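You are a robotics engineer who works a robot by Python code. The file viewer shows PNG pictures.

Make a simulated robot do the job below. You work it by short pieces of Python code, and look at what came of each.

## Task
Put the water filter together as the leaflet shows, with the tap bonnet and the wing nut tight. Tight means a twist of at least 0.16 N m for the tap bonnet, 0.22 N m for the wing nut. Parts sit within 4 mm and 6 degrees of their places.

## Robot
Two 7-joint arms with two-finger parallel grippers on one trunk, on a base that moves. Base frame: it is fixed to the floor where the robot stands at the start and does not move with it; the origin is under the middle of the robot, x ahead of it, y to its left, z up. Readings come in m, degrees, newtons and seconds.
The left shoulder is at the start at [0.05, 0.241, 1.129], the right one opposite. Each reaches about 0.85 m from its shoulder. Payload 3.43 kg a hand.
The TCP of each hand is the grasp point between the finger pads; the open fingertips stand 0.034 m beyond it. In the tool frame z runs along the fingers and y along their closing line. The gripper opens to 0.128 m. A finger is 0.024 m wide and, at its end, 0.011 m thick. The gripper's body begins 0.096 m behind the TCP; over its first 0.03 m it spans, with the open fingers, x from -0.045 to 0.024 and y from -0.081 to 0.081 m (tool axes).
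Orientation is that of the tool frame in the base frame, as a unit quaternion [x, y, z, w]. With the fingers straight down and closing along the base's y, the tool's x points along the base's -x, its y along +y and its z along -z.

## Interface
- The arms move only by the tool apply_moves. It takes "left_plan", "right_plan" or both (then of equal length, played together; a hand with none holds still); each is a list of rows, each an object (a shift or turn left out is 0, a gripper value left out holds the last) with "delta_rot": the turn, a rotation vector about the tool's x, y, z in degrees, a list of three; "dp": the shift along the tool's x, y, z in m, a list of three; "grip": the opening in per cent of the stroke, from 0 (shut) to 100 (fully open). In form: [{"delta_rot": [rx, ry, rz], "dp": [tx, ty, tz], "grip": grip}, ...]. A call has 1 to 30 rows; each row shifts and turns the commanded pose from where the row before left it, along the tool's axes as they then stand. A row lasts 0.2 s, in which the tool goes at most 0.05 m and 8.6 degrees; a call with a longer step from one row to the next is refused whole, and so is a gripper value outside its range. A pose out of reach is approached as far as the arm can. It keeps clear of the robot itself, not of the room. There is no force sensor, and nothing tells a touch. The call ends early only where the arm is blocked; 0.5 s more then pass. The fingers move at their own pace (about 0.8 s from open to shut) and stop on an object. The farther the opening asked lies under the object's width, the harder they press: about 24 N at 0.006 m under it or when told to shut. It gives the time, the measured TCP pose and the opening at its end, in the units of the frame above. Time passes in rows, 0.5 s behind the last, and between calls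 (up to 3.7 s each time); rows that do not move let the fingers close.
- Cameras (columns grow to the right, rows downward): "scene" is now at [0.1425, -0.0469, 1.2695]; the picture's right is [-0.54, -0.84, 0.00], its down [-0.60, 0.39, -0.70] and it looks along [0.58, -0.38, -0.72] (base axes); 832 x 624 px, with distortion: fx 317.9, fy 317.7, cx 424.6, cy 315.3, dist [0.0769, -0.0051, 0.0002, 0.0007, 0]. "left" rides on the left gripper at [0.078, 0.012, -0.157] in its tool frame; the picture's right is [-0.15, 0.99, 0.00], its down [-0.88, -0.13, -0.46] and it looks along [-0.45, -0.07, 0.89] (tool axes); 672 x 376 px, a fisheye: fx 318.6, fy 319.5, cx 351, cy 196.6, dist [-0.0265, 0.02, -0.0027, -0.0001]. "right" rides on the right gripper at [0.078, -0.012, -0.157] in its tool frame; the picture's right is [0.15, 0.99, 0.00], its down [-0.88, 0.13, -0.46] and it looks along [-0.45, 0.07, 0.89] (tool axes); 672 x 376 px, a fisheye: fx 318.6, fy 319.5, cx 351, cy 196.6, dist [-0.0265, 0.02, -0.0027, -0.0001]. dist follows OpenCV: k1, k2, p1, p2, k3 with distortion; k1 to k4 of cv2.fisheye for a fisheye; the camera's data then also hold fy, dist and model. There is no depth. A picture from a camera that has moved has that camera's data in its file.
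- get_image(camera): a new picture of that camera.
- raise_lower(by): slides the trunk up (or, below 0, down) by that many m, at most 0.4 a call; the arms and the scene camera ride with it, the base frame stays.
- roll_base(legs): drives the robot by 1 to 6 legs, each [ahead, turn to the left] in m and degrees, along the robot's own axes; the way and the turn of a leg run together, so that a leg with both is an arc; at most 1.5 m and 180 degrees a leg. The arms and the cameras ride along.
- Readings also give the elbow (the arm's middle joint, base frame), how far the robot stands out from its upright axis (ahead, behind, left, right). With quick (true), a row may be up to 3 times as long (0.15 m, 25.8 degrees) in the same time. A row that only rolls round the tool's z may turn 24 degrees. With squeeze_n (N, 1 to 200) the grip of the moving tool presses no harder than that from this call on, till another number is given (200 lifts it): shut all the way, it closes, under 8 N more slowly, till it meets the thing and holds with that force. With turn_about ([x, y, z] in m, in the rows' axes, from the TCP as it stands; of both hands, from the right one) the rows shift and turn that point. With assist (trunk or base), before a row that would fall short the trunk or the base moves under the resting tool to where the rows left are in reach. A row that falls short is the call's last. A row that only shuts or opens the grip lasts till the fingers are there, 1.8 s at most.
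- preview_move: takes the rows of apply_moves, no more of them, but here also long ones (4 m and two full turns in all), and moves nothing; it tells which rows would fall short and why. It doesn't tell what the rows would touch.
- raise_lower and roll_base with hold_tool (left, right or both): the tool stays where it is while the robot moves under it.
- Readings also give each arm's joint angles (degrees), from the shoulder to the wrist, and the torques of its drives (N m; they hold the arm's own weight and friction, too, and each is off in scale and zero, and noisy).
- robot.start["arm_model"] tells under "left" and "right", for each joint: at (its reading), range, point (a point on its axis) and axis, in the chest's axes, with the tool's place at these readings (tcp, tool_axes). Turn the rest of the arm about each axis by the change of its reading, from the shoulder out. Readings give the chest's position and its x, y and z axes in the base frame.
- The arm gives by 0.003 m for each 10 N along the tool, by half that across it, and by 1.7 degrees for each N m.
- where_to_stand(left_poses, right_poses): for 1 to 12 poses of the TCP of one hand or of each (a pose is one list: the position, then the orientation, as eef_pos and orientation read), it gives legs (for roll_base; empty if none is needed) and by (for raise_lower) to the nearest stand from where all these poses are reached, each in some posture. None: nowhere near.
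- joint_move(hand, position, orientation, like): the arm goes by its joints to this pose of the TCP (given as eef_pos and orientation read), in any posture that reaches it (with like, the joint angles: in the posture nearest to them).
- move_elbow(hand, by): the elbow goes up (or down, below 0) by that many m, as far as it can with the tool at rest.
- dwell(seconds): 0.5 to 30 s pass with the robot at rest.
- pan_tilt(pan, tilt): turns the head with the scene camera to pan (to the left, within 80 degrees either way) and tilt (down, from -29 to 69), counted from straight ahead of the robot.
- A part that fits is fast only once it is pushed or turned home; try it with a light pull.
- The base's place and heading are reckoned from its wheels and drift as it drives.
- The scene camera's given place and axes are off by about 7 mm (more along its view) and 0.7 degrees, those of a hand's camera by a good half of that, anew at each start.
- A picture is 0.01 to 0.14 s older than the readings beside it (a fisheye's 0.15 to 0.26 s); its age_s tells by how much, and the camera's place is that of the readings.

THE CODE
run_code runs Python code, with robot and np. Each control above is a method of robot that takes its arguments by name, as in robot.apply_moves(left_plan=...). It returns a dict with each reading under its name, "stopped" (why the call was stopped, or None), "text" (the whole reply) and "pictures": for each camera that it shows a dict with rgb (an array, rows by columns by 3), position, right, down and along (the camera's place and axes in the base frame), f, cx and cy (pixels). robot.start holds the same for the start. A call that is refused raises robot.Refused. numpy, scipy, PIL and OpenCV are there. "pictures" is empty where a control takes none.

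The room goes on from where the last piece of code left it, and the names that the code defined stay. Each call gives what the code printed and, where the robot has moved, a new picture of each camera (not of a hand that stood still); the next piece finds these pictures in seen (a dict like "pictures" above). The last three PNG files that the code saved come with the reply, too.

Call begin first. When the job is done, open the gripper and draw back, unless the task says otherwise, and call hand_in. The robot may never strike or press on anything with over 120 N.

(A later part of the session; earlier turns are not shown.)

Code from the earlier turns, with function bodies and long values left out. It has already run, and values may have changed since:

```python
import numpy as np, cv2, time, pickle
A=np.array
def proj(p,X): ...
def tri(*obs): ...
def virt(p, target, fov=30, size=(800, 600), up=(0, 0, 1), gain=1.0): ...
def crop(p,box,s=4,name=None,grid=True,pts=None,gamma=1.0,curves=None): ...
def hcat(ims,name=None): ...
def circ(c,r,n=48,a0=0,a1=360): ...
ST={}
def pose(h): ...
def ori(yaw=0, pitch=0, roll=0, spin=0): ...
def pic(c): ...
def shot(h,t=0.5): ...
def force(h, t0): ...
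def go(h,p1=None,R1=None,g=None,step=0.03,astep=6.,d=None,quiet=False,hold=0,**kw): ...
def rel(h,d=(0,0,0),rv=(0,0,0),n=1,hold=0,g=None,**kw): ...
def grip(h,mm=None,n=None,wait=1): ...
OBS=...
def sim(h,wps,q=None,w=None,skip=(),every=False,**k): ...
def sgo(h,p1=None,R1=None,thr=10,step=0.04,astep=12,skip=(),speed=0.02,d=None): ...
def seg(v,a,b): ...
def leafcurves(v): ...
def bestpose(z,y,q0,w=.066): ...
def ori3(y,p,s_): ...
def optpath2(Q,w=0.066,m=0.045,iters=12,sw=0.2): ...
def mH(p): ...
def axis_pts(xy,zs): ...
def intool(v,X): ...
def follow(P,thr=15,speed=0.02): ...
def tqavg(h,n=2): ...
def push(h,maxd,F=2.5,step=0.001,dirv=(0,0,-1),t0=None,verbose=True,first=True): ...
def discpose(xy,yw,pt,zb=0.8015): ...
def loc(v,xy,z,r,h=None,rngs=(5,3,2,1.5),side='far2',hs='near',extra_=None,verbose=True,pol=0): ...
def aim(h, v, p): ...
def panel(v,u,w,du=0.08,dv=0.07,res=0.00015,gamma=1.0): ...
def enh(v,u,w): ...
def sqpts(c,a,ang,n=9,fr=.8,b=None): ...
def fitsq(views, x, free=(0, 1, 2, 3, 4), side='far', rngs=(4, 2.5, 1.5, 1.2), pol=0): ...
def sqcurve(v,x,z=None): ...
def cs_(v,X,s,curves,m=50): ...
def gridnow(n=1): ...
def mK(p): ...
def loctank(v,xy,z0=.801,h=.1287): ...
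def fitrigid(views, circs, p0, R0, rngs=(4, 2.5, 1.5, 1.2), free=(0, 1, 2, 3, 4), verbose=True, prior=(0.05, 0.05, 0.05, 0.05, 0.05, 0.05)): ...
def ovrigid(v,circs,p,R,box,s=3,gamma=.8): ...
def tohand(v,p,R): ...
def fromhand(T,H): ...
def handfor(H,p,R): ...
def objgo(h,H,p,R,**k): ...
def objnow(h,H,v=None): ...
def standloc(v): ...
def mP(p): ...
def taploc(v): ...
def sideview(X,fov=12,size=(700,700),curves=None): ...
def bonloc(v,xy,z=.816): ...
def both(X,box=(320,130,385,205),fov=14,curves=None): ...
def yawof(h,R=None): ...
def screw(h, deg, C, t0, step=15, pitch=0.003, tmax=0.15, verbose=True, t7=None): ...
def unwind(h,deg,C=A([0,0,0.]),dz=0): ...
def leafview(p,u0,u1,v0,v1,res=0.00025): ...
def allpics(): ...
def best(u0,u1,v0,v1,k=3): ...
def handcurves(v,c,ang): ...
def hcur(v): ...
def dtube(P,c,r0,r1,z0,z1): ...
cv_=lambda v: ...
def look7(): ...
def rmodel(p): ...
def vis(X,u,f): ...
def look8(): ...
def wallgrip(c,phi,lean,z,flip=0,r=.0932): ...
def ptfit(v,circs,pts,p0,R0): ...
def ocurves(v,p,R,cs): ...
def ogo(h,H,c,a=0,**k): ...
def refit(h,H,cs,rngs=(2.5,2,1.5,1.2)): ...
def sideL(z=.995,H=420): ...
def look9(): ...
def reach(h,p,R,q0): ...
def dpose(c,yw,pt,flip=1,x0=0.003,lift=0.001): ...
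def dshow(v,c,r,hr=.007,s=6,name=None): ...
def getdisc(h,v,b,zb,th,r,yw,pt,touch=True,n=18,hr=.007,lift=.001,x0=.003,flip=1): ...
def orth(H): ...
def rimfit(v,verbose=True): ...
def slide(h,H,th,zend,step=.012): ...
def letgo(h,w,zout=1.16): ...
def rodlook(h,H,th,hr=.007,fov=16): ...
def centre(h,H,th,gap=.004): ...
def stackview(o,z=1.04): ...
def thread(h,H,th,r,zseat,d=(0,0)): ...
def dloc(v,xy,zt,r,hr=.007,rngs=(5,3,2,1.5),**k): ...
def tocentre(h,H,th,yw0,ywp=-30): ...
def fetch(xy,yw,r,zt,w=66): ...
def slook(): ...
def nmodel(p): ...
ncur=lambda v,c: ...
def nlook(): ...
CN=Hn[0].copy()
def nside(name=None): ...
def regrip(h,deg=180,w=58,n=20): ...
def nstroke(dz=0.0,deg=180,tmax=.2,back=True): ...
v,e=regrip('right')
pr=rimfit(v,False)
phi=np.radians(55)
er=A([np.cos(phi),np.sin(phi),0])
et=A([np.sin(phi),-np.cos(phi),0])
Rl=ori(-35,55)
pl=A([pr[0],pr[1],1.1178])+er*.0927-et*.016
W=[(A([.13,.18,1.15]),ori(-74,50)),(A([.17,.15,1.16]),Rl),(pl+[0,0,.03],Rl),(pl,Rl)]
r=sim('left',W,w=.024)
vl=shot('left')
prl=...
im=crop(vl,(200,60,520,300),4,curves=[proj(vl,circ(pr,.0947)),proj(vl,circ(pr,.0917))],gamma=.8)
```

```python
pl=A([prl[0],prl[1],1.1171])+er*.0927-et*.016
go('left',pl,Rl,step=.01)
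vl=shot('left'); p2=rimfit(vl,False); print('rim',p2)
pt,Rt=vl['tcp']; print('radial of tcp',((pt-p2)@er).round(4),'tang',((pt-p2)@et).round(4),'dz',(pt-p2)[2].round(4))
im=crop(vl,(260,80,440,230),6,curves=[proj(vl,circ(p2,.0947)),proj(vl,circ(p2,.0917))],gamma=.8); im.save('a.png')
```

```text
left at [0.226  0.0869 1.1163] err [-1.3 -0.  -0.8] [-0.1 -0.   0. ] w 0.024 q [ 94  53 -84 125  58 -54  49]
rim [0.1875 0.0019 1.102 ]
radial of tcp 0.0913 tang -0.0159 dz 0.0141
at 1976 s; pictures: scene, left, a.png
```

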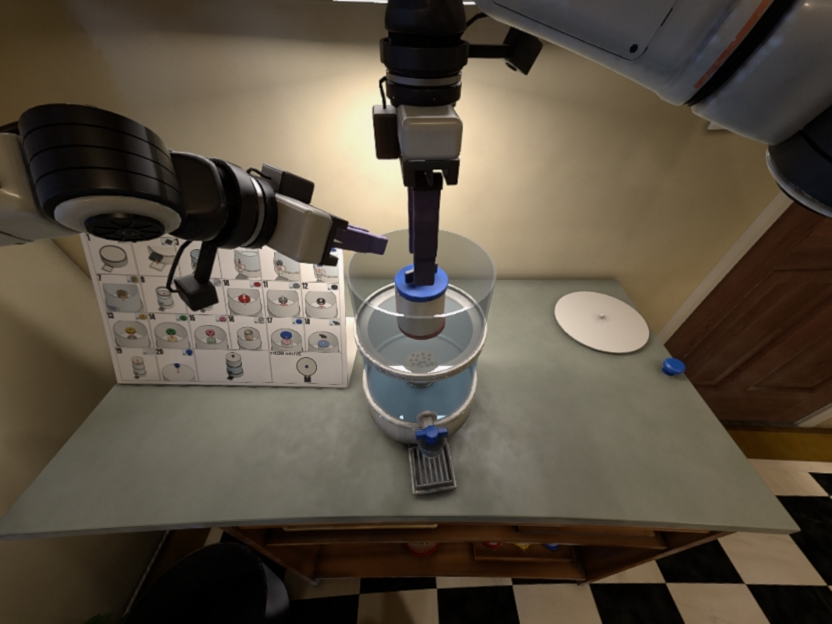

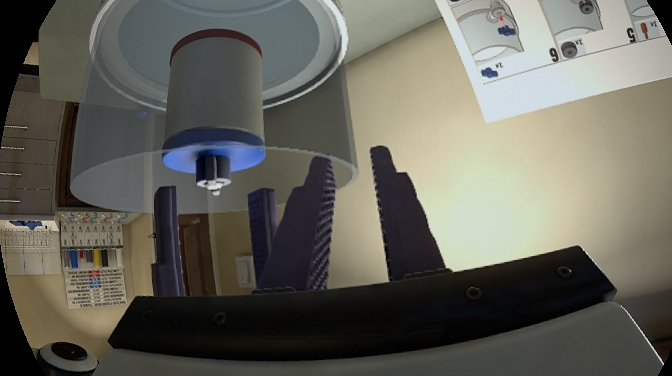

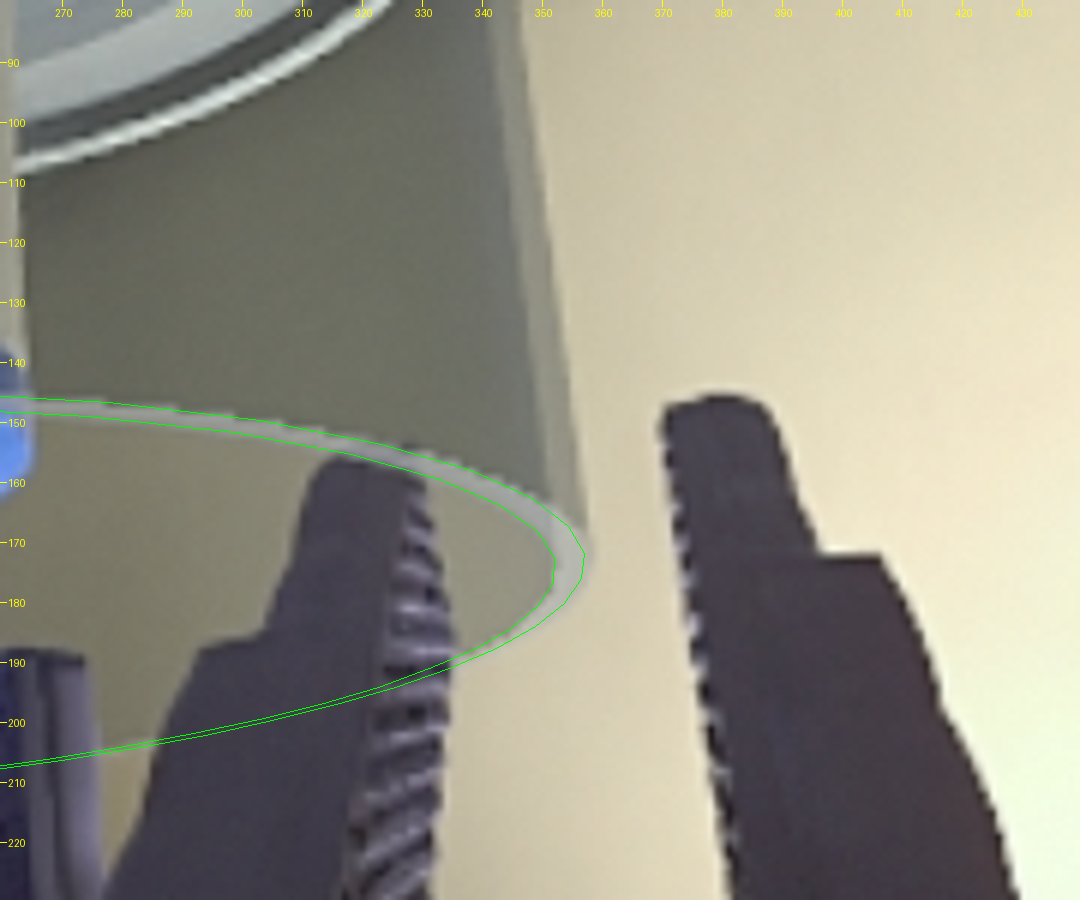

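```python
rel('left',tuple(er*.0008),free=False)
tl0=tqavg('left'); grip('left',0,n=20); print('left F',force('left',tl0).round(1))
rel('right',(0,0,-.015),n=2,free=False)
v=shot('right'); pr=rimfit(v,False); e=pr-(v['tcp'][0]+v['tcp'][1]@CN); print('axis off',(e*1000).round(1),'tcp',v['tcp'][0],pr)
vl=pic('left'); q=virt(vl,A([pr[0],pr[1],1.088]),14,(700,500))
hcat([crop(q,(0,0,700,500),1,gamma=.8),crop(v,(270,90,440,240),3,gamma=.8)],'a.png')
```

```text
left width 0.0043
left F [-0.2 -0.1  0.5]
axis off [-0.4 -2.2  4.6] tcp [0.1886 0.0024 1.119 ] [0.1883 0.0006 1.1032]
at 1979 s; pictures: scene, right, left, a.png
```

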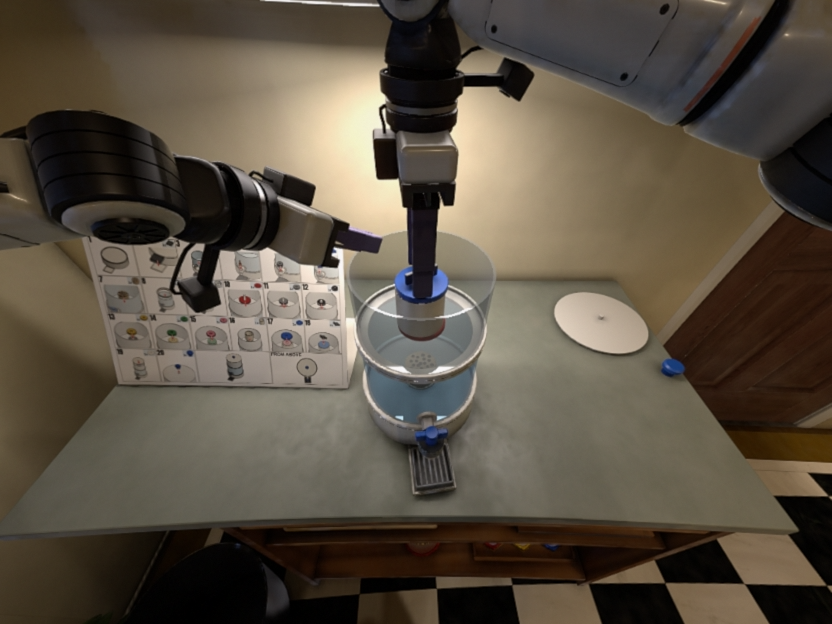

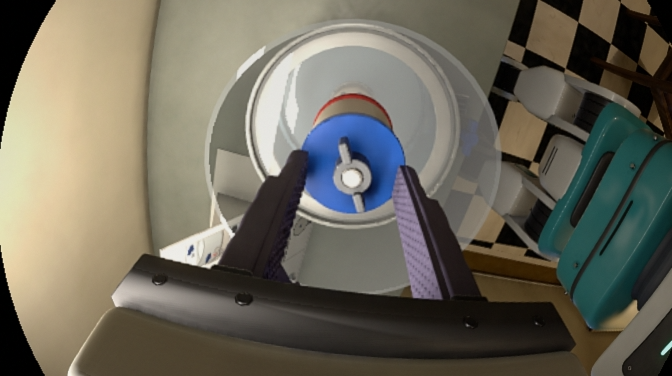

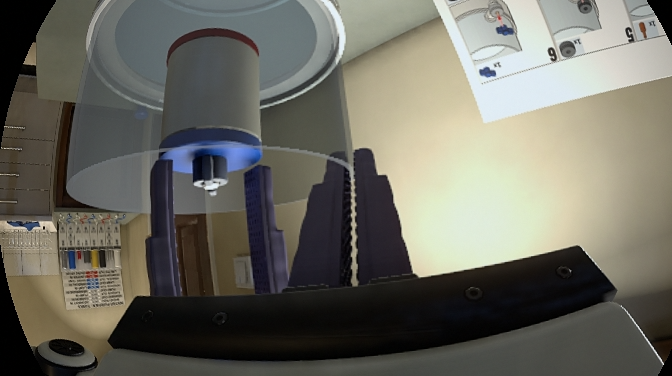

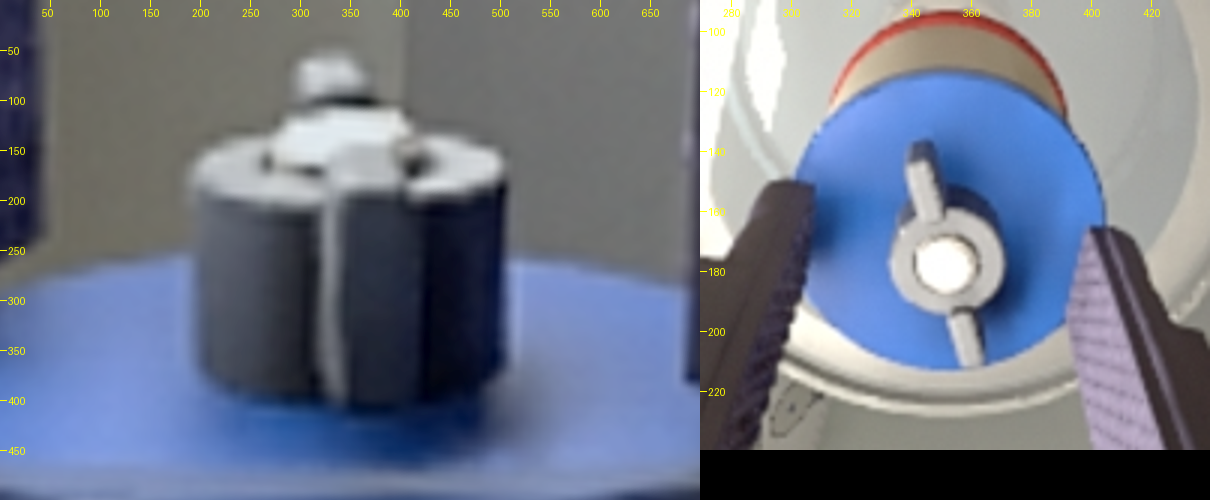

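```python
rel('right',(-.0003,-.0015,-.0012),free=False)
t0=tqavg('right',3); grip('right',0,n=200); print(force('right',t0).round(1),pose('right')[0],ST['right_width'])
va=shot('right'); tl0=tqavg('left',2)
y0=yawof('right')
screw('right',21,CN,t0,step=1.5,pitch=0.0022,tmax=.42)
turned=(y0-yawof('right'))%360; print(turned)
print('left F',force('left',tl0).round(1), 'raw t7',ST['right_joint torques'] if 'right_joint torques' in ST else [k for k in ST.keys()])
vb=shot('right')
vl=pic('left'); q=virt(vl,A([pr[0],pr[1],1.088]),14,(700,500))
hcat([crop(q,(0,0,700,500),1,gamma=.8),crop(va,(270,90,440,240),3,gamma=.8),crop(vb,(270,90,440,240),3,gamma=.8)],'a.png')
```

```text
right width 0.021
[ 0.9  0.  -0.3] [0.1881 0.0014 1.1175] 0.021
   2 J7  -28 z 1112.7/1117.1 t7 0.31 lag 0.9 F [ 1.7 -0.4  0.1] w 0.0210
   3 J7  -27 z 1112.7/1117.0 t7 0.34 lag 1.0 F [ 1.7 -0.2 -0. ] w 0.0210
   4 J7  -25 z 1112.7/1117.0 t7 0.38 lag 1.1 F [ 1.3 -0.3  0.4] w 0.0210
   6 J7  -24 z 1112.7/1117.0 t7 0.36 lag 1.4 F [ 2.2 -2.1  0.5] w 0.0210
   8 J7  -22 z 1112.7/1117.0 t7 0.38 lag 1.2 F [ 2.3 -2.   0.5] w 0.0213
   9 J7  -21 z 1112.7/1117.0 t7 0.40 lag 1.5 F [ 2.3 -2.1  2. ] w 0.0213
  10 J7  -19 z 1112.7/1117.0 t7 0.39 lag 1.1 F [ 2.2 -2.3  2.2] w 0.0213
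  12 J7  -18 z 1112.7/1117.0 t7 0.39 lag 1.4 F [ 2.3 -2.1  1.9] w 0.0213
  14 J7  -16 z 1112.7/1116.6 t7 0.43 lag 1.1 F [ 1.4 -2.7  0.3] w 0.0213
STOP None
12.822610268016888
left F [-1.2  2.3 -0.5] raw t7 [12.21, 4.4, 3.51, -0.34, -0.46, -0.37, 0.43]
at 1988 s; pictures: scene, right, a.png
```

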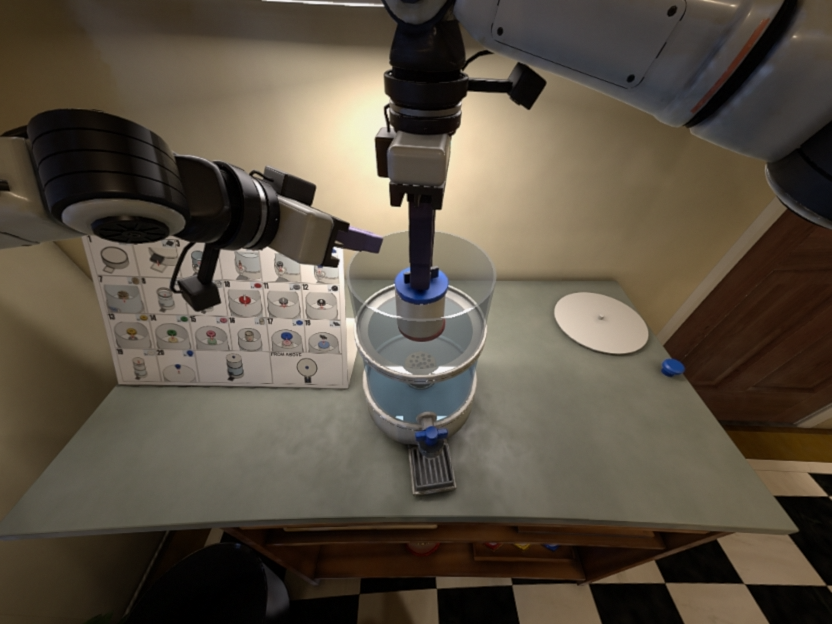

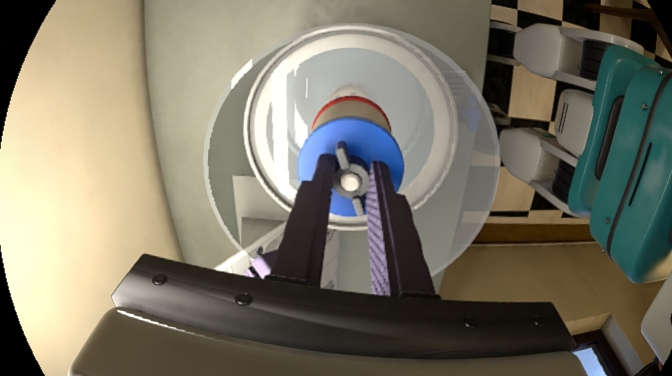

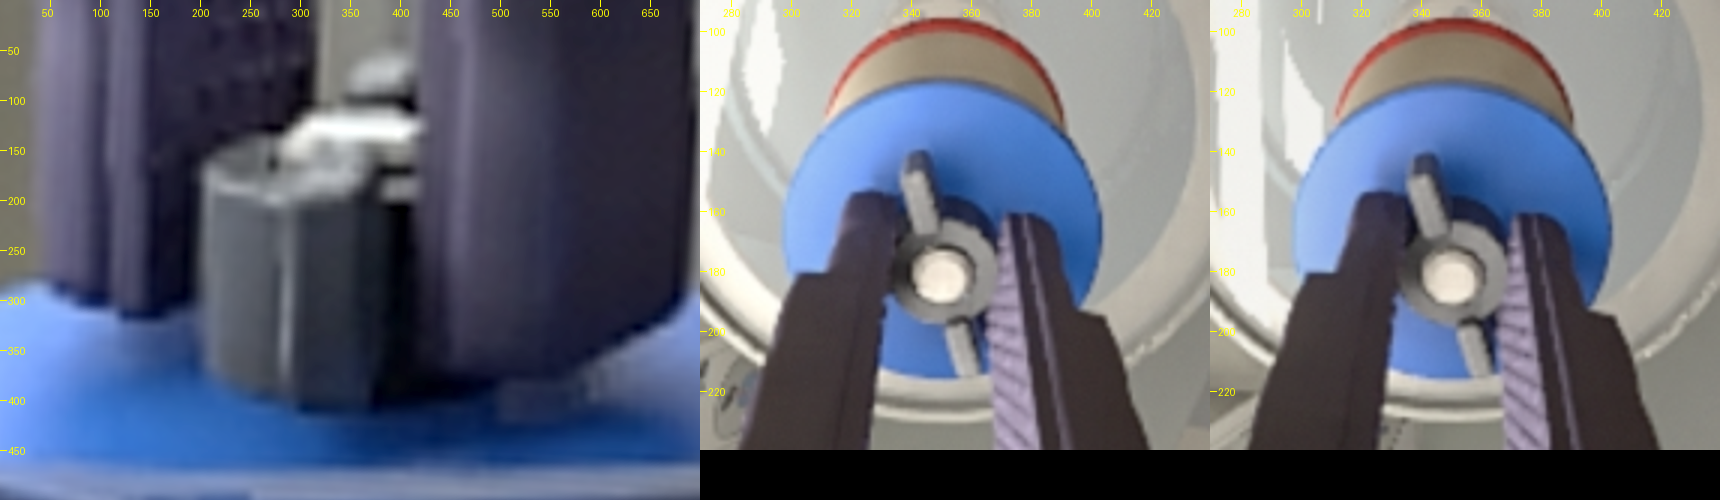

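```python
grip('right',58)
rel('right',(0,0,.04),n=3,free=False)
grip('left',24)
go('left',d=(0,0,.035),step=.012)
v=shot('right'); pr=rimfit(v,False); print('rim',pr)
go('left',A([.15,.17,1.16]),Rl)
print(pose('right')[0],ST['right_joint angles'])
vs=pic('scene')
q1=virt(vs,A([.16,.0,.98]),32,(700,900))
hcat([crop(q1,(0,0,700,900),1,gamma=.8),crop(v,(270,70,440,240),4,gamma=.8)],'a.png')
```

```text
right width 0.0576
left width 0.0238
left at [0.2274 0.0874 1.1534] err [-0.  -0.2  1.5] [ 0.1 -0.1 -0.3] w 0.0238 q [ 97  52 -82 124  65 -57  46]
rim [0.1859 0.0027 1.1029]
left at [0.15   0.1718 1.1592] err [-0.   1.8 -0.8] [ 0.  -0.2 -0. ] w 0.0238 q [ 98  76 -76 139  78 -55  37]
[0.187  0.0032 1.1575] [110.0, 6.1, -84.5, 68.5, 106.3, -103.9, -17.7]
at 1994 s; pictures: scene, right, left, a.png
```

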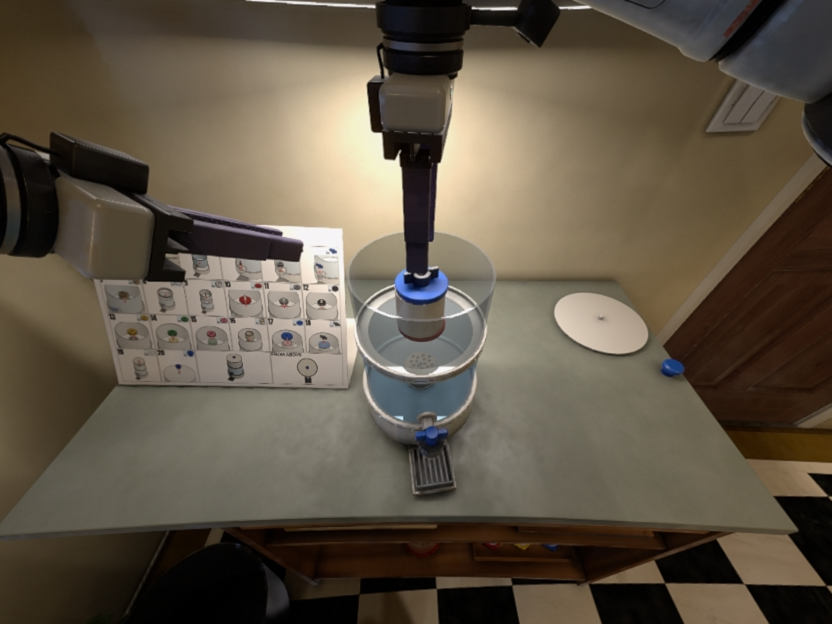

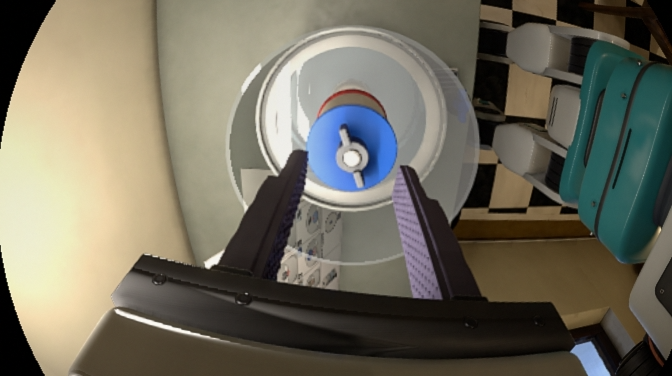

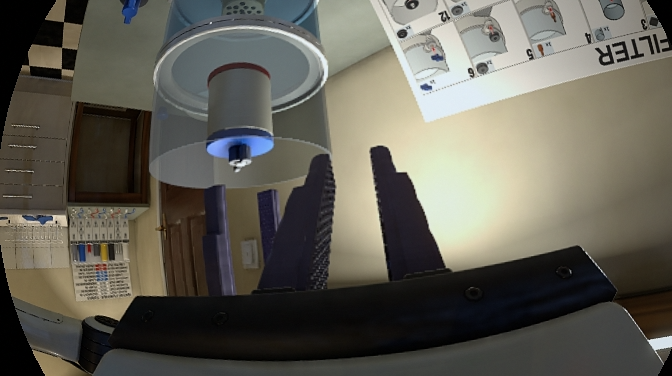

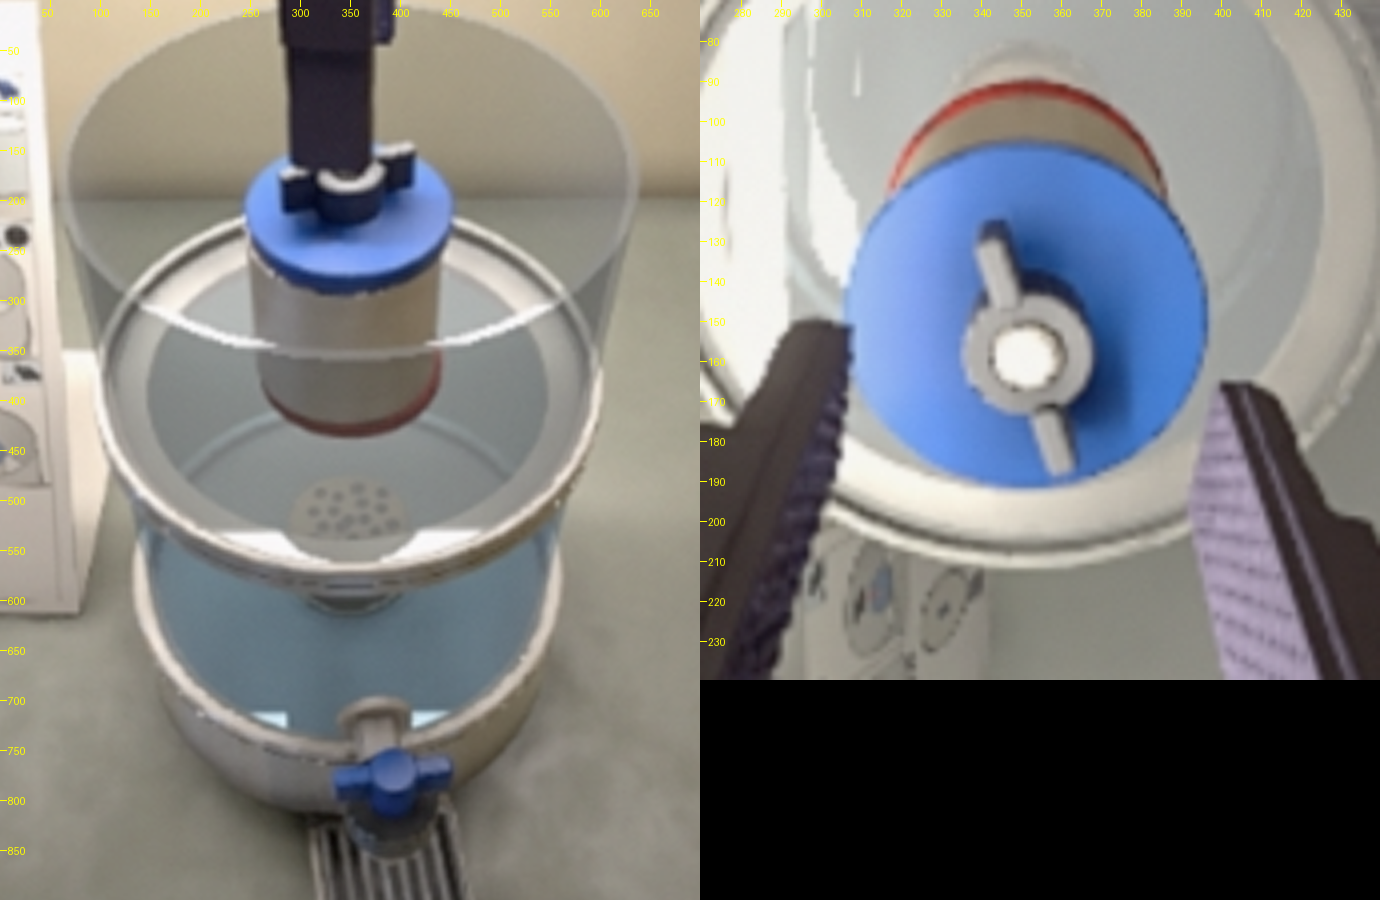

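```python
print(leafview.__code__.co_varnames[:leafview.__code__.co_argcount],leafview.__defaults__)
LID=A([.3816,-.4152,.8115]); KN=A([.245,-.495,.81])
W=[(A([.15,-.18,1.17]),ori(50,15)),(A([.2,-.32,1.08]),ori(0,25)),(A([.30,-.39,.93]),ori(-15,30))]
r=sim('right',W,w=.058)
vs=pic('scene')
q1=virt(vs,A([.25,.46,.83]),10,(900,600))
hcat([crop(vs,(110,335,350,395),7,gamma=.9)],'a.png')
```

```text
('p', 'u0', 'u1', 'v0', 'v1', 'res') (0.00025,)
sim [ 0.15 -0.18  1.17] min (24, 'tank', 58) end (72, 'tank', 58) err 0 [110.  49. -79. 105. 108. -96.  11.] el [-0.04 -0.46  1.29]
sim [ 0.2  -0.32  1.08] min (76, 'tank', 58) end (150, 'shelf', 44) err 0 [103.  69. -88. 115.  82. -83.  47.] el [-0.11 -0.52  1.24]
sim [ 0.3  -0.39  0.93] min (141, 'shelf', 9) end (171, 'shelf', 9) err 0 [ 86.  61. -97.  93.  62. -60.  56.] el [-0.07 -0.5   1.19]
at 1994 s; pictures: a.png
```

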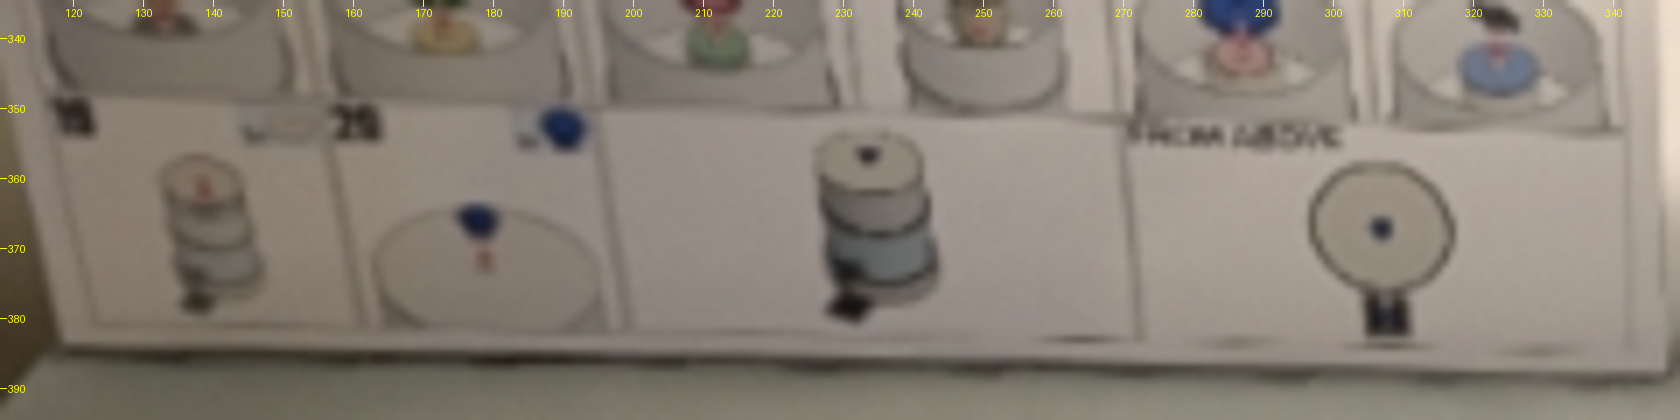

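```python
go('right',d=(0,0,.012))
for p,R in W: sgo('right',p,R)
vA=shot('right')
print(ST['right_joint angles'])
hcat([cs_(vA,LID+[0,0,.005],12,m=25) if False else crop(vA,np.r_[proj(vA,LID)-40,proj(vA,LID)+40],8,gamma=1.2)],'a.png')
```

```text
right at [0.1871 0.0034 1.1687] err [0.1 3.6 4. ] [-0.1  0.   0.3] w 0.0576 q [ 111    6  -84   67  107 -105  -18]
right at [ 0.1507 -0.1805  1.1707] min (32, 'tank', 53) end (73, 'tank', 58) q [111  49 -80 105 108 -96  10] el [-0.04 -0.46  1.29]
right at [ 0.1999 -0.3206  1.0799] min (81, 'tank', 58) end (150, 'shelf', 42) q [102  69 -88 115  82 -84  46] el [-0.12 -0.52  1.24]
right at [ 0.3017 -0.3899  0.9307] min (142, 'shelf', 9) end (169, 'shelf', 9) q [ 84  60 -95  92  61 -60  57] el [-0.07 -0.5   1.19]
[83.6, 60.4, -95.4, 92.5, 60.9, -60.4, 56.8]
at 2008 s; pictures: scene, right, a.png
```

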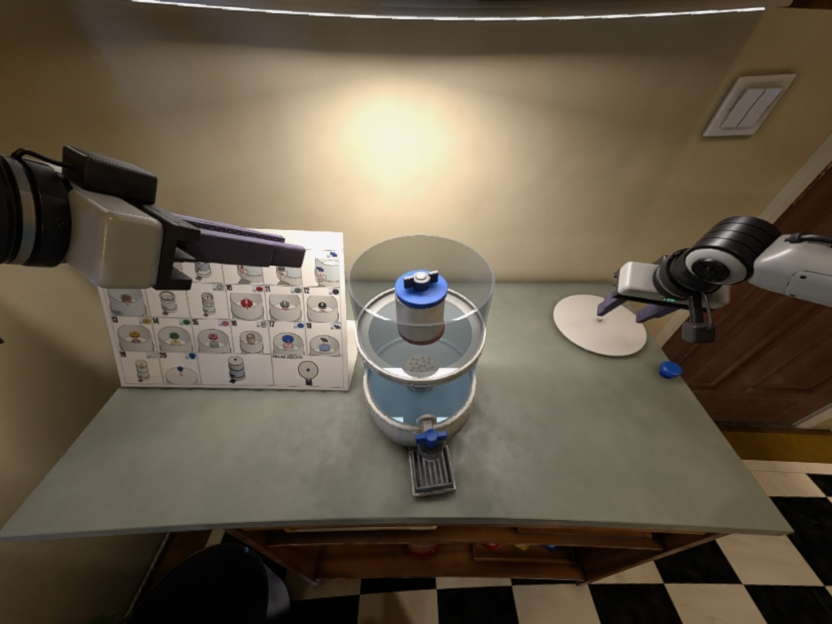

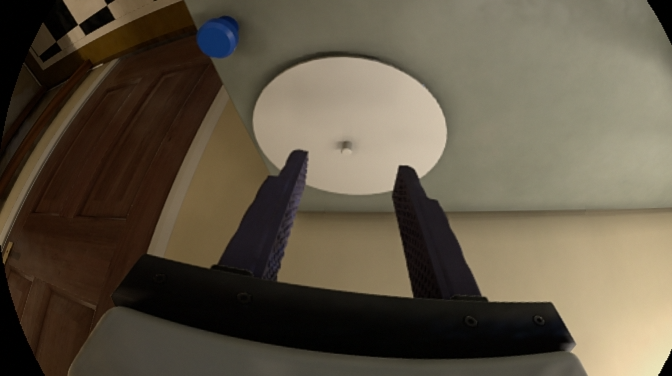

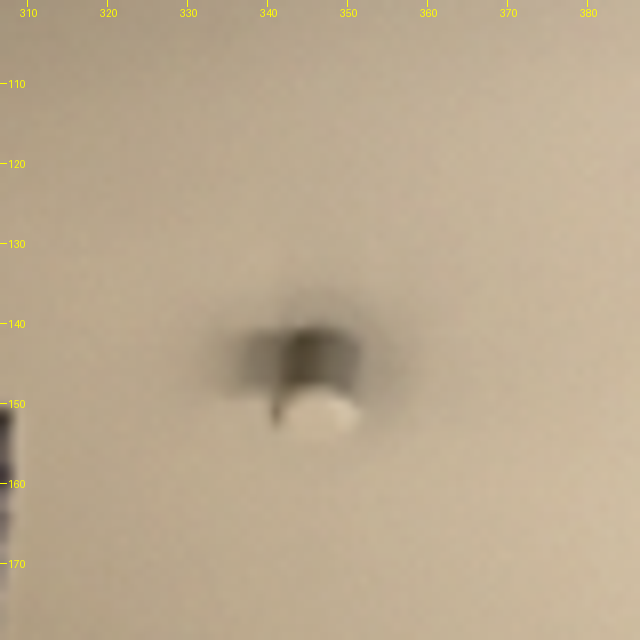

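```python
sgo('right',A([.225,-.47,.90]),ori(-25,15)); vK1=shot('right')
sgo('right',A([.22,-.44,.885]),ori(-35,55)); vK2=shot('right')
sgo('right',A([.30,-.40,.885]),ori(-15,62)); vB=shot('right')
ims=[crop(v,np.r_[proj(v,KN)-35,proj(v,KN)+35],8,gamma=.7) for v in (vA,vK1,vK2)]
hcat(ims,'a.png')
crop(vB,(150,20,550,220),4,gamma=.9).save('b.png')
```

```text
right at [ 0.2256 -0.4699  0.9009] min (177, 'shelf', 9) end (189, 'shelf', 9) q [ 81  69 -92  88  76 -68  48] el [-0.11 -0.52  1.19]
right at [ 0.22   -0.4401  0.8847] min (218, 'ring', 9) end (218, 'ring', 9) q [  69   70 -102  114   10  -72  109] el [-0.13 -0.52  1.15]
right at [ 0.3012 -0.4012  0.8843] min (195, 'wall', 58) end (195, 'wall', 58) q [  69   64 -104  102   -3  -51  106] el [-0.1  -0.51  1.15]
at 2019 s; pictures: scene, right, a.png, b.png
```

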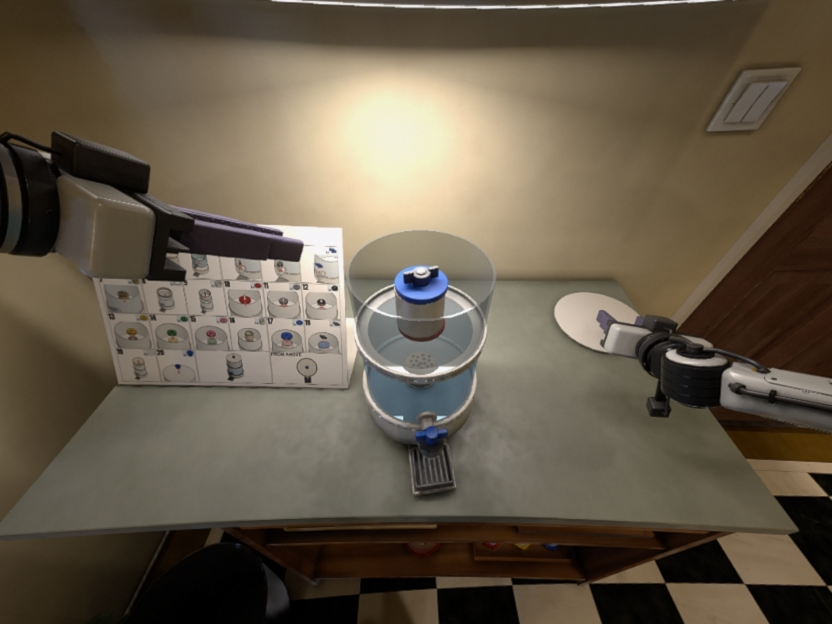

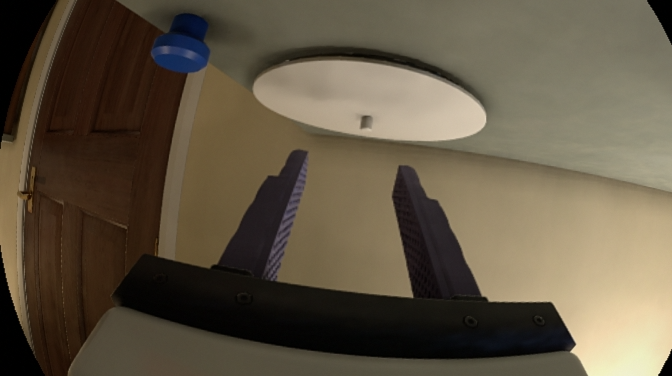

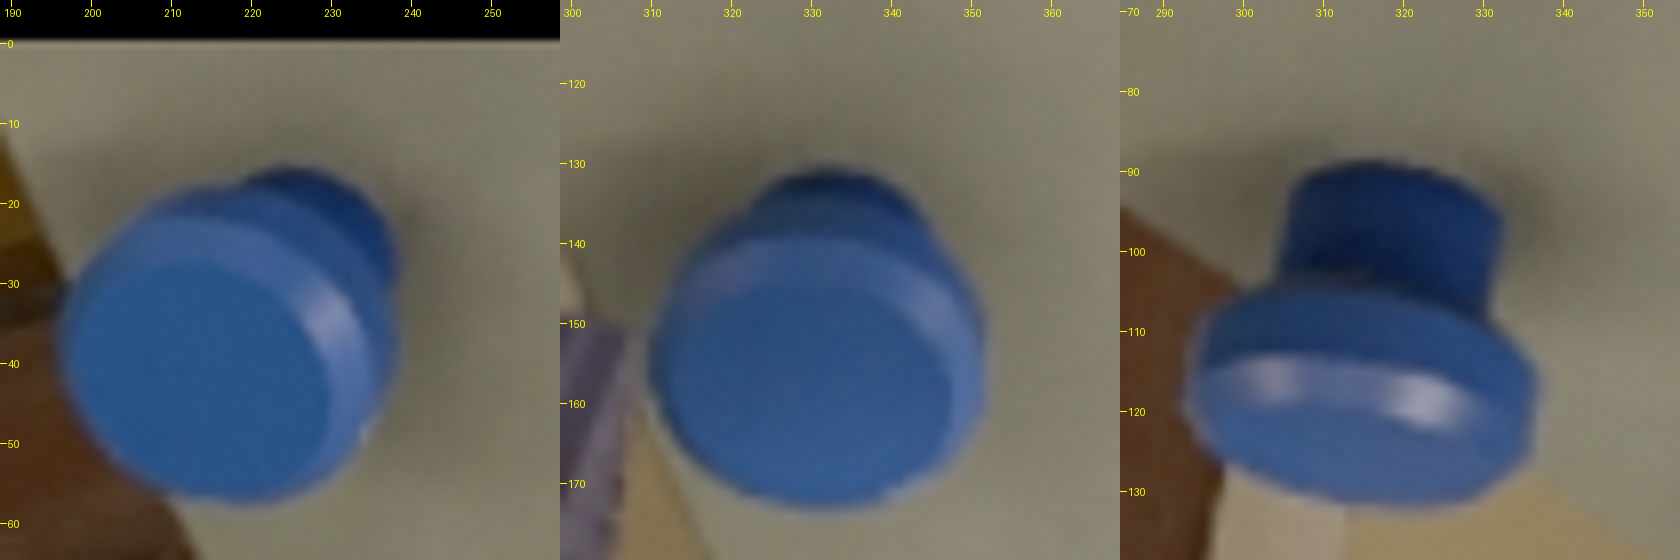

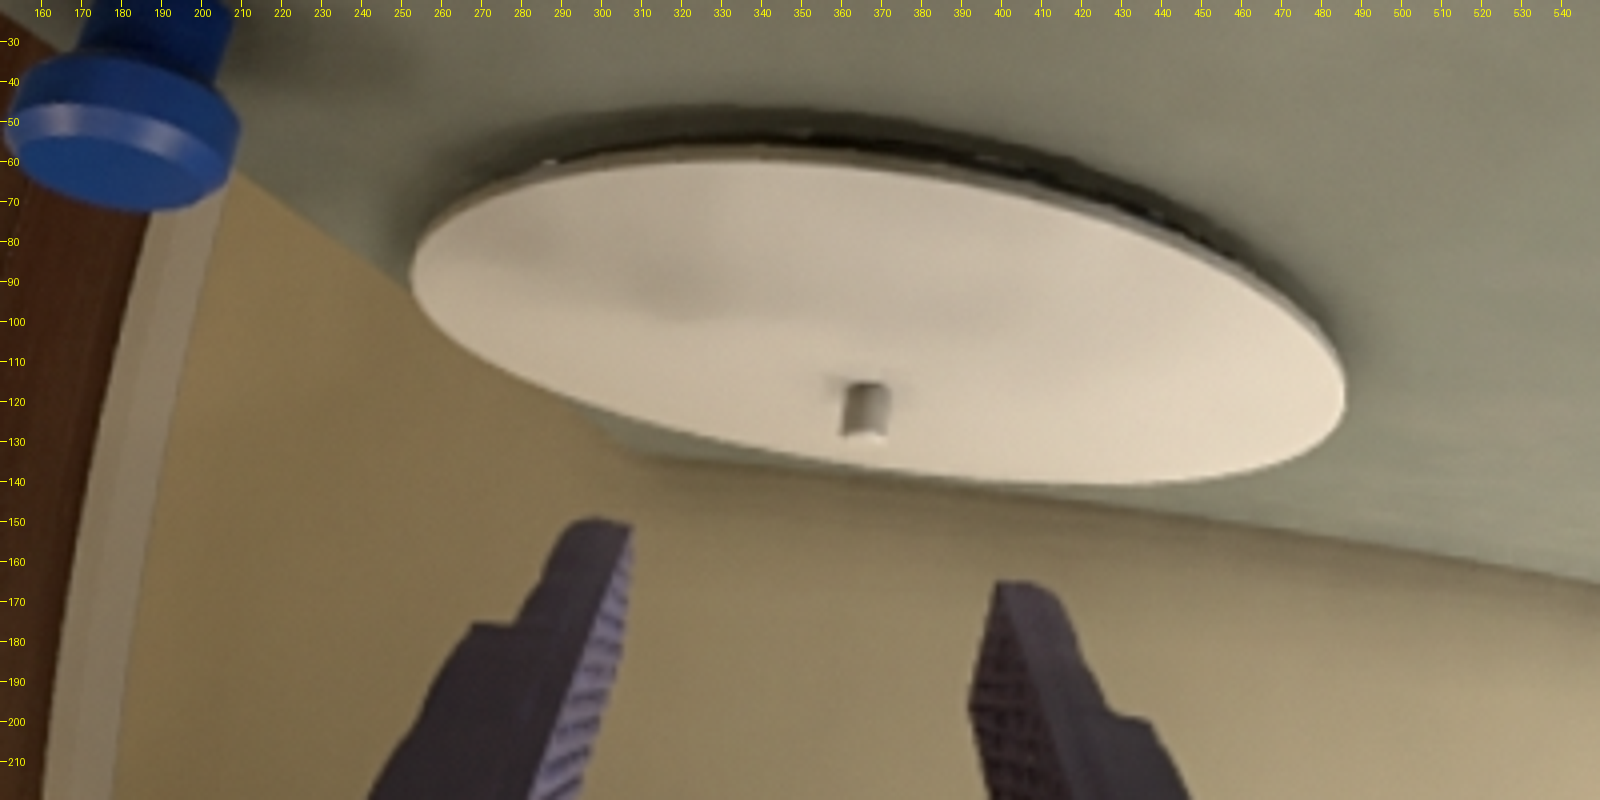

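```python
for r in (.0968,.0974,.098):
    pL,RL=fitrigid([vA,vB,vK2],[((0,0,0),r,'all',1)],LID,np.eye(3),free=(0,1,2))
for v in (vA,vB):
    fitrigid([v],[((0,0,0),.0974,'all',1)],LID,np.eye(3),free=(0,1,2))
pL,RL=fitrigid([vA,vB],[((0,0,0),.0974,'all',1)],LID,np.eye(3),free=(0,1,2))
ims=[]
for v in (vA,vB):
    ims.append(cs_(v,pL+[0,0,.005],14,[proj(v,circ(pL,.0047)),proj(v,circ(pL+[0,0,.011],.0047))],m=20))
hcat(ims,'a.png')
kt=tri((vA,(213.5,42)),(vK1,(330.5,159)),(vK2,(314.5,125.5))); print(kt)
crop(vB,(240,30,500,150),6,gamma=.6,curves=[proj(vB,circ(pL+[0,0,-.0025],.0974)),proj(vB,circ(pL+[0,0,-.0105],.0905))]).save('b.png')
```

```text
rigid p [ 380.3 -414.6  810.5] axis [0. 0.] dx [-1.3  0.6 -1.   0.   0.   0. ] sd [0.11 0.05 0.04] {0: (287, 0.22)}
rigid p [ 382.  -414.9  810. ] axis [0. 0.] dx [ 0.4  0.3 -1.5  0.   0.   0. ] sd [0.09 0.05 0.04] {0: (307, 0.23)}
rigid p [ 383.3 -415.   809.6] axis [0. 0.] dx [ 1.7  0.2 -1.9  0.   0.   0. ] sd [0.07 0.05 0.04] {0: (329, 0.21)}
rigid p [ 381.3 -414.1  812.1] axis [0. 0.] dx [-0.3  1.1  0.6  0.   0.   0. ] sd [0.09 0.06 0.11] {0: (99, 0.1)}
rigid p [ 381.6 -414.8  810. ] axis [0. 0.] dx [ 0.   0.4 -1.5  0.   0.   0. ] sd [0.12 0.06 0.05] {0: (119, 0.07)}
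rigid p [ 382.1 -414.8  809.9] axis [0. 0.] dx [ 0.5  0.4 -1.6  0.   0.   0. ] sd [0.1  0.06 0.05] {0: (196, 0.2)}
(array([ 0.2459, -0.4973,  0.8274]), [0.4, 0.6, 0.2])
at 2019 s; pictures: a.png, b.png
```

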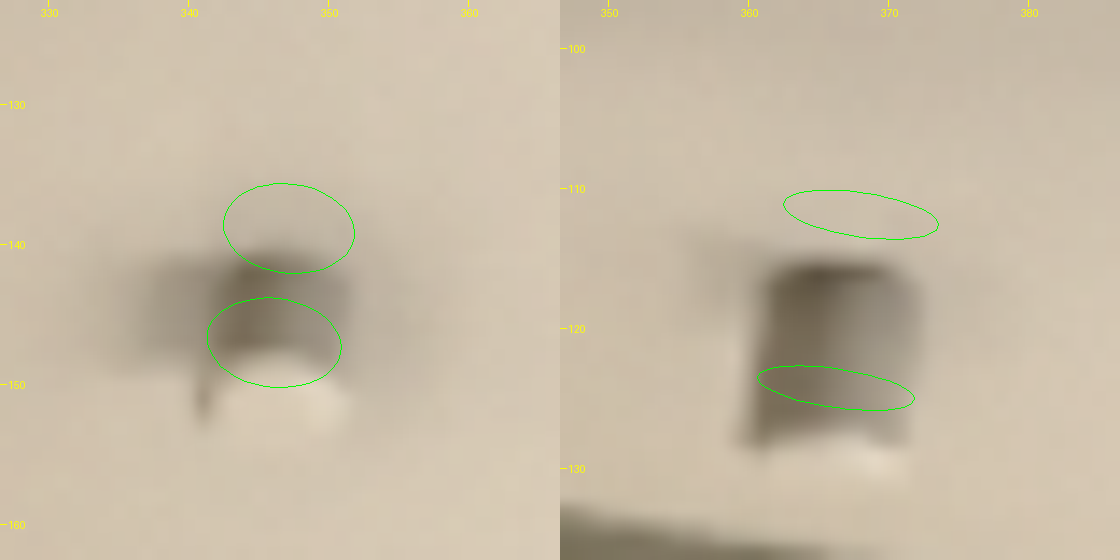

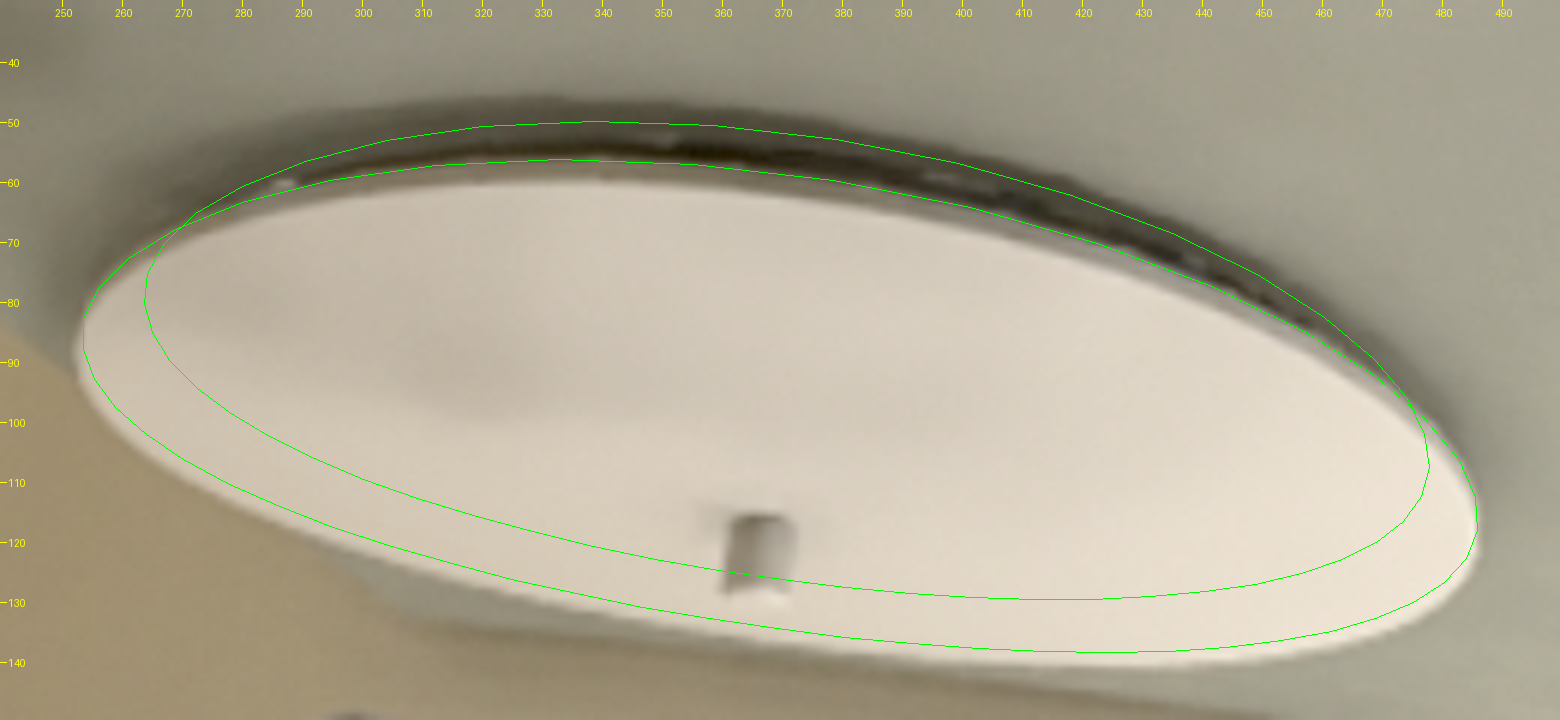

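```python
pt_,e1=tri((vA,(346.2,151.3)),(vB,(365.3,129.3))); pb_,e2=tri((vA,(347,143.8)),(vB,(366.5,116.8))); print(pt_,e1,pb_,e2)
for lean in (0,5,10,15,20,25):
    R=ori(-16,lean); p=A([.382,-.415,.816])-R[:,2]*.034
    print(lean,end=' '); sim('right',[(A([.33,-.40,.90]),ori(-16,30)),(p+[0,0,.03],R),(p,R)],w=.02)
print(ST.get('chest'), [k for k in ST.keys()])
```

```text
[ 0.3838 -0.415   0.8249] [0.4, 0.4] [ 0.3855 -0.4156  0.8134] [0.5, 0.6]
0 sim [ 0.33 -0.4   0.9 ] min (178, 'wall', 58) end (178, 'wall', 58) err 0 [  89.   54. -107.   82.   66.  -52.   56.] el [-0.05 -0.48  1.19]
sim [ 0.382 -0.415  0.88 ] min (132, 'wall', 43) end (145, 'wall', 43) err 44 [ 82.  16. -99.   2. 101. -81.   1.] el [ 0.06 -0.31  1.16]
sim [ 0.382 -0.415  0.85 ] min (148, 'wall', 43) end (151, 'wall', 43) err 51 [ 79.  16. -99.   2. 102. -79.   1.] el [ 0.05 -0.31  1.14]
5 sim [ 0.33 -0.4   0.9 ] min (178, 'wall', 58) end (178, 'wall', 58) err 0 [  89.   54. -107.   82.   66.  -52.   56.] el [-0.05 -0.48  1.19]
sim [ 0.379 -0.414  0.88 ] min (136, 'wall', 43) end (136, 'wall', 43) err 24 [ 82.  19. -99.   6. 101. -76.   4.] el [ 0.05 -0.32  1.16]
sim [ 0.379 -0.414  0.85 ] min (139, 'wall', 43) end (142, 'wall', 43) err 31 [ 79.  19. -99.   6. 102. -73.   4.] el [ 0.05 -0.32  1.14]
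10 sim [ 0.33 -0.4   0.9 ] min (178, 'wall', 58) end (178, 'wall', 58) err 0 [  89.   54. -107.   82.   66.  -52.   56.] el [-0.05 -0.48  1.19]
sim [ 0.376 -0.413  0.879] min (130, 'wall', 43) end (130, 'wall', 43) err 0 [  83.   25. -100.   19.   98.  -70.   11.] el [ 0.04 -0.35  1.16]
sim [ 0.376 -0.413  0.849] min (130, 'wall', 43) end (132, 'wall', 43) err 4 [ 79.  20. -99.  10. 100. -68.   6.] el [ 0.05 -0.33  1.14]
15 sim [ 0.33 -0.4   0.9 ] min (178, 'wall', 58) end (178, 'wall', 58) err 0 [  89.   54. -107.   82.   66.  -52.   56.] el [-0.05 -0.48  1.19]
sim [ 0.374 -0.413  0.879] min (140, 'wall', 58) end (140, 'wall', 58) err 0 [  84.   35. -102.   40.   93.  -63.   23.] el [ 0.02 -0.4   1.17]
sim [ 0.374 -0.413  0.849] min (140, 'wall', 58) end (140, 'wall', 58) err 0 [  81.   33. -102.   36.   93.  -60.   21.] el [ 0.03 -0.39  1.16]
20 sim [ 0.33 -0.4   0.9 ] min (178, 'wall', 58) end (178, 'wall', 58) err 0 [  89.   54. -107.   82.   66.  -52.   56.] el [-0.05 -0.48  1.19]
sim [ 0.371 -0.412  0.878] min (141, 'wall', 58) end (141, 'wall', 58) err 0 [  85.   40. -104.   52.   87.  -57.   32.] el [ 0.01 -0.43  1.18]
sim [ 0.371 -0.412  0.848] min (141, 'wall', 58) end (141, 'wall', 58) err 0 [  82.   39. -104.   49.   87.  -54.   31.] el [ 0.01 -0.42  1.16]
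25 sim [ 0.33 -0.4   0.9 ] min (178, 'wall', 58) end (178, 'wall', 58) err 0 [  89.   54. -107.   82.   66.  -52.   56.] el [-0.05 -0.48  1.19]
sim [ 0.368 -0.411  0.877] min (142, 'wall', 58) end (142, 'wall', 58) err 0 [  85.   44. -105.   61.   79.  -52.   40.] el [-0.01 -0.44  1.18]
sim [ 0.368 -0.411  0.847] min (142, 'wall', 58) end (142, 'wall', 58) err 0 [  82.   43. -105.   58.   79.  -49.   40.] el [-0.   -0.44  1.17]
None ['stopped', 'time', 'left_eef_pos', 'left_orientation', 'left_width', 'left_joint angles', 'left_joint torques', 'left_elbow', 'right_eef_pos', 'right_orientation', 'right_width', 'right_joint angles', 'right_joint torques', 'right_elbow', 'trunk travel left (down, up)', 'robot x, y, heading', 'stands out', 'chest position', 'chest axes', 'head pan, tilt', 'arm_model', 'last', "left joints allow a turn about the tool's z of", 'taken', 'left hand out of reach, approached as far as the arm can', 'right hand out of reach, approached as far as the arm can', "right joints allow a turn about the tool's z of", 'base', 'stopped in leg 2', 'short', 't0']
at 2019 s; pictures: none, as the robot has not moved
```

```python
RLd=ori(-16,15)
def pegpose(x,y,zt): return A([x,y,zt])-RLd@A([.005,0,.034])
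sgo('right',A([.32,-.40,.92]),ori(-16,30)); grip('right',26)
sgo('right',pegpose(.3822,-.4148,.838),RLd)
vC=shot('right')
pc,Rc_=fitrigid([vC],[((0,0,0),.0974,'all',1)],pL,np.eye(3),free=(0,1,2))
hcat([cs_(vC,pc+[0,0,.01],12,[proj(vC,circ(pc+[0,0,.004],.0047)),proj(vC,circ(pc+[0,0,.015],.0047))],m=35)],'a.png')
```

```text
right at [ 0.322  -0.3996  0.9197] min (171, 'shelf', 9) end (171, 'shelf', 9) q [  89   57 -104   86   65  -56   56] el [-0.06 -0.49  1.2 ]
right width 0.0254
right at [ 0.3778 -0.4147  0.8717] min (135, 'wall', 58) end (135, 'wall', 58) q [ 81  33 -97  36  90 -63  21] el [ 0.03 -0.39  1.17]
rigid p [ 383.1 -415.   811.5] axis [0. 0.] dx [ 1.  -0.2  1.6  0.   0.   0. ] sd [0.04 0.04 0.07] {0: (97, 0.08)}
at 2025 s; pictures: scene, right, a.png
```

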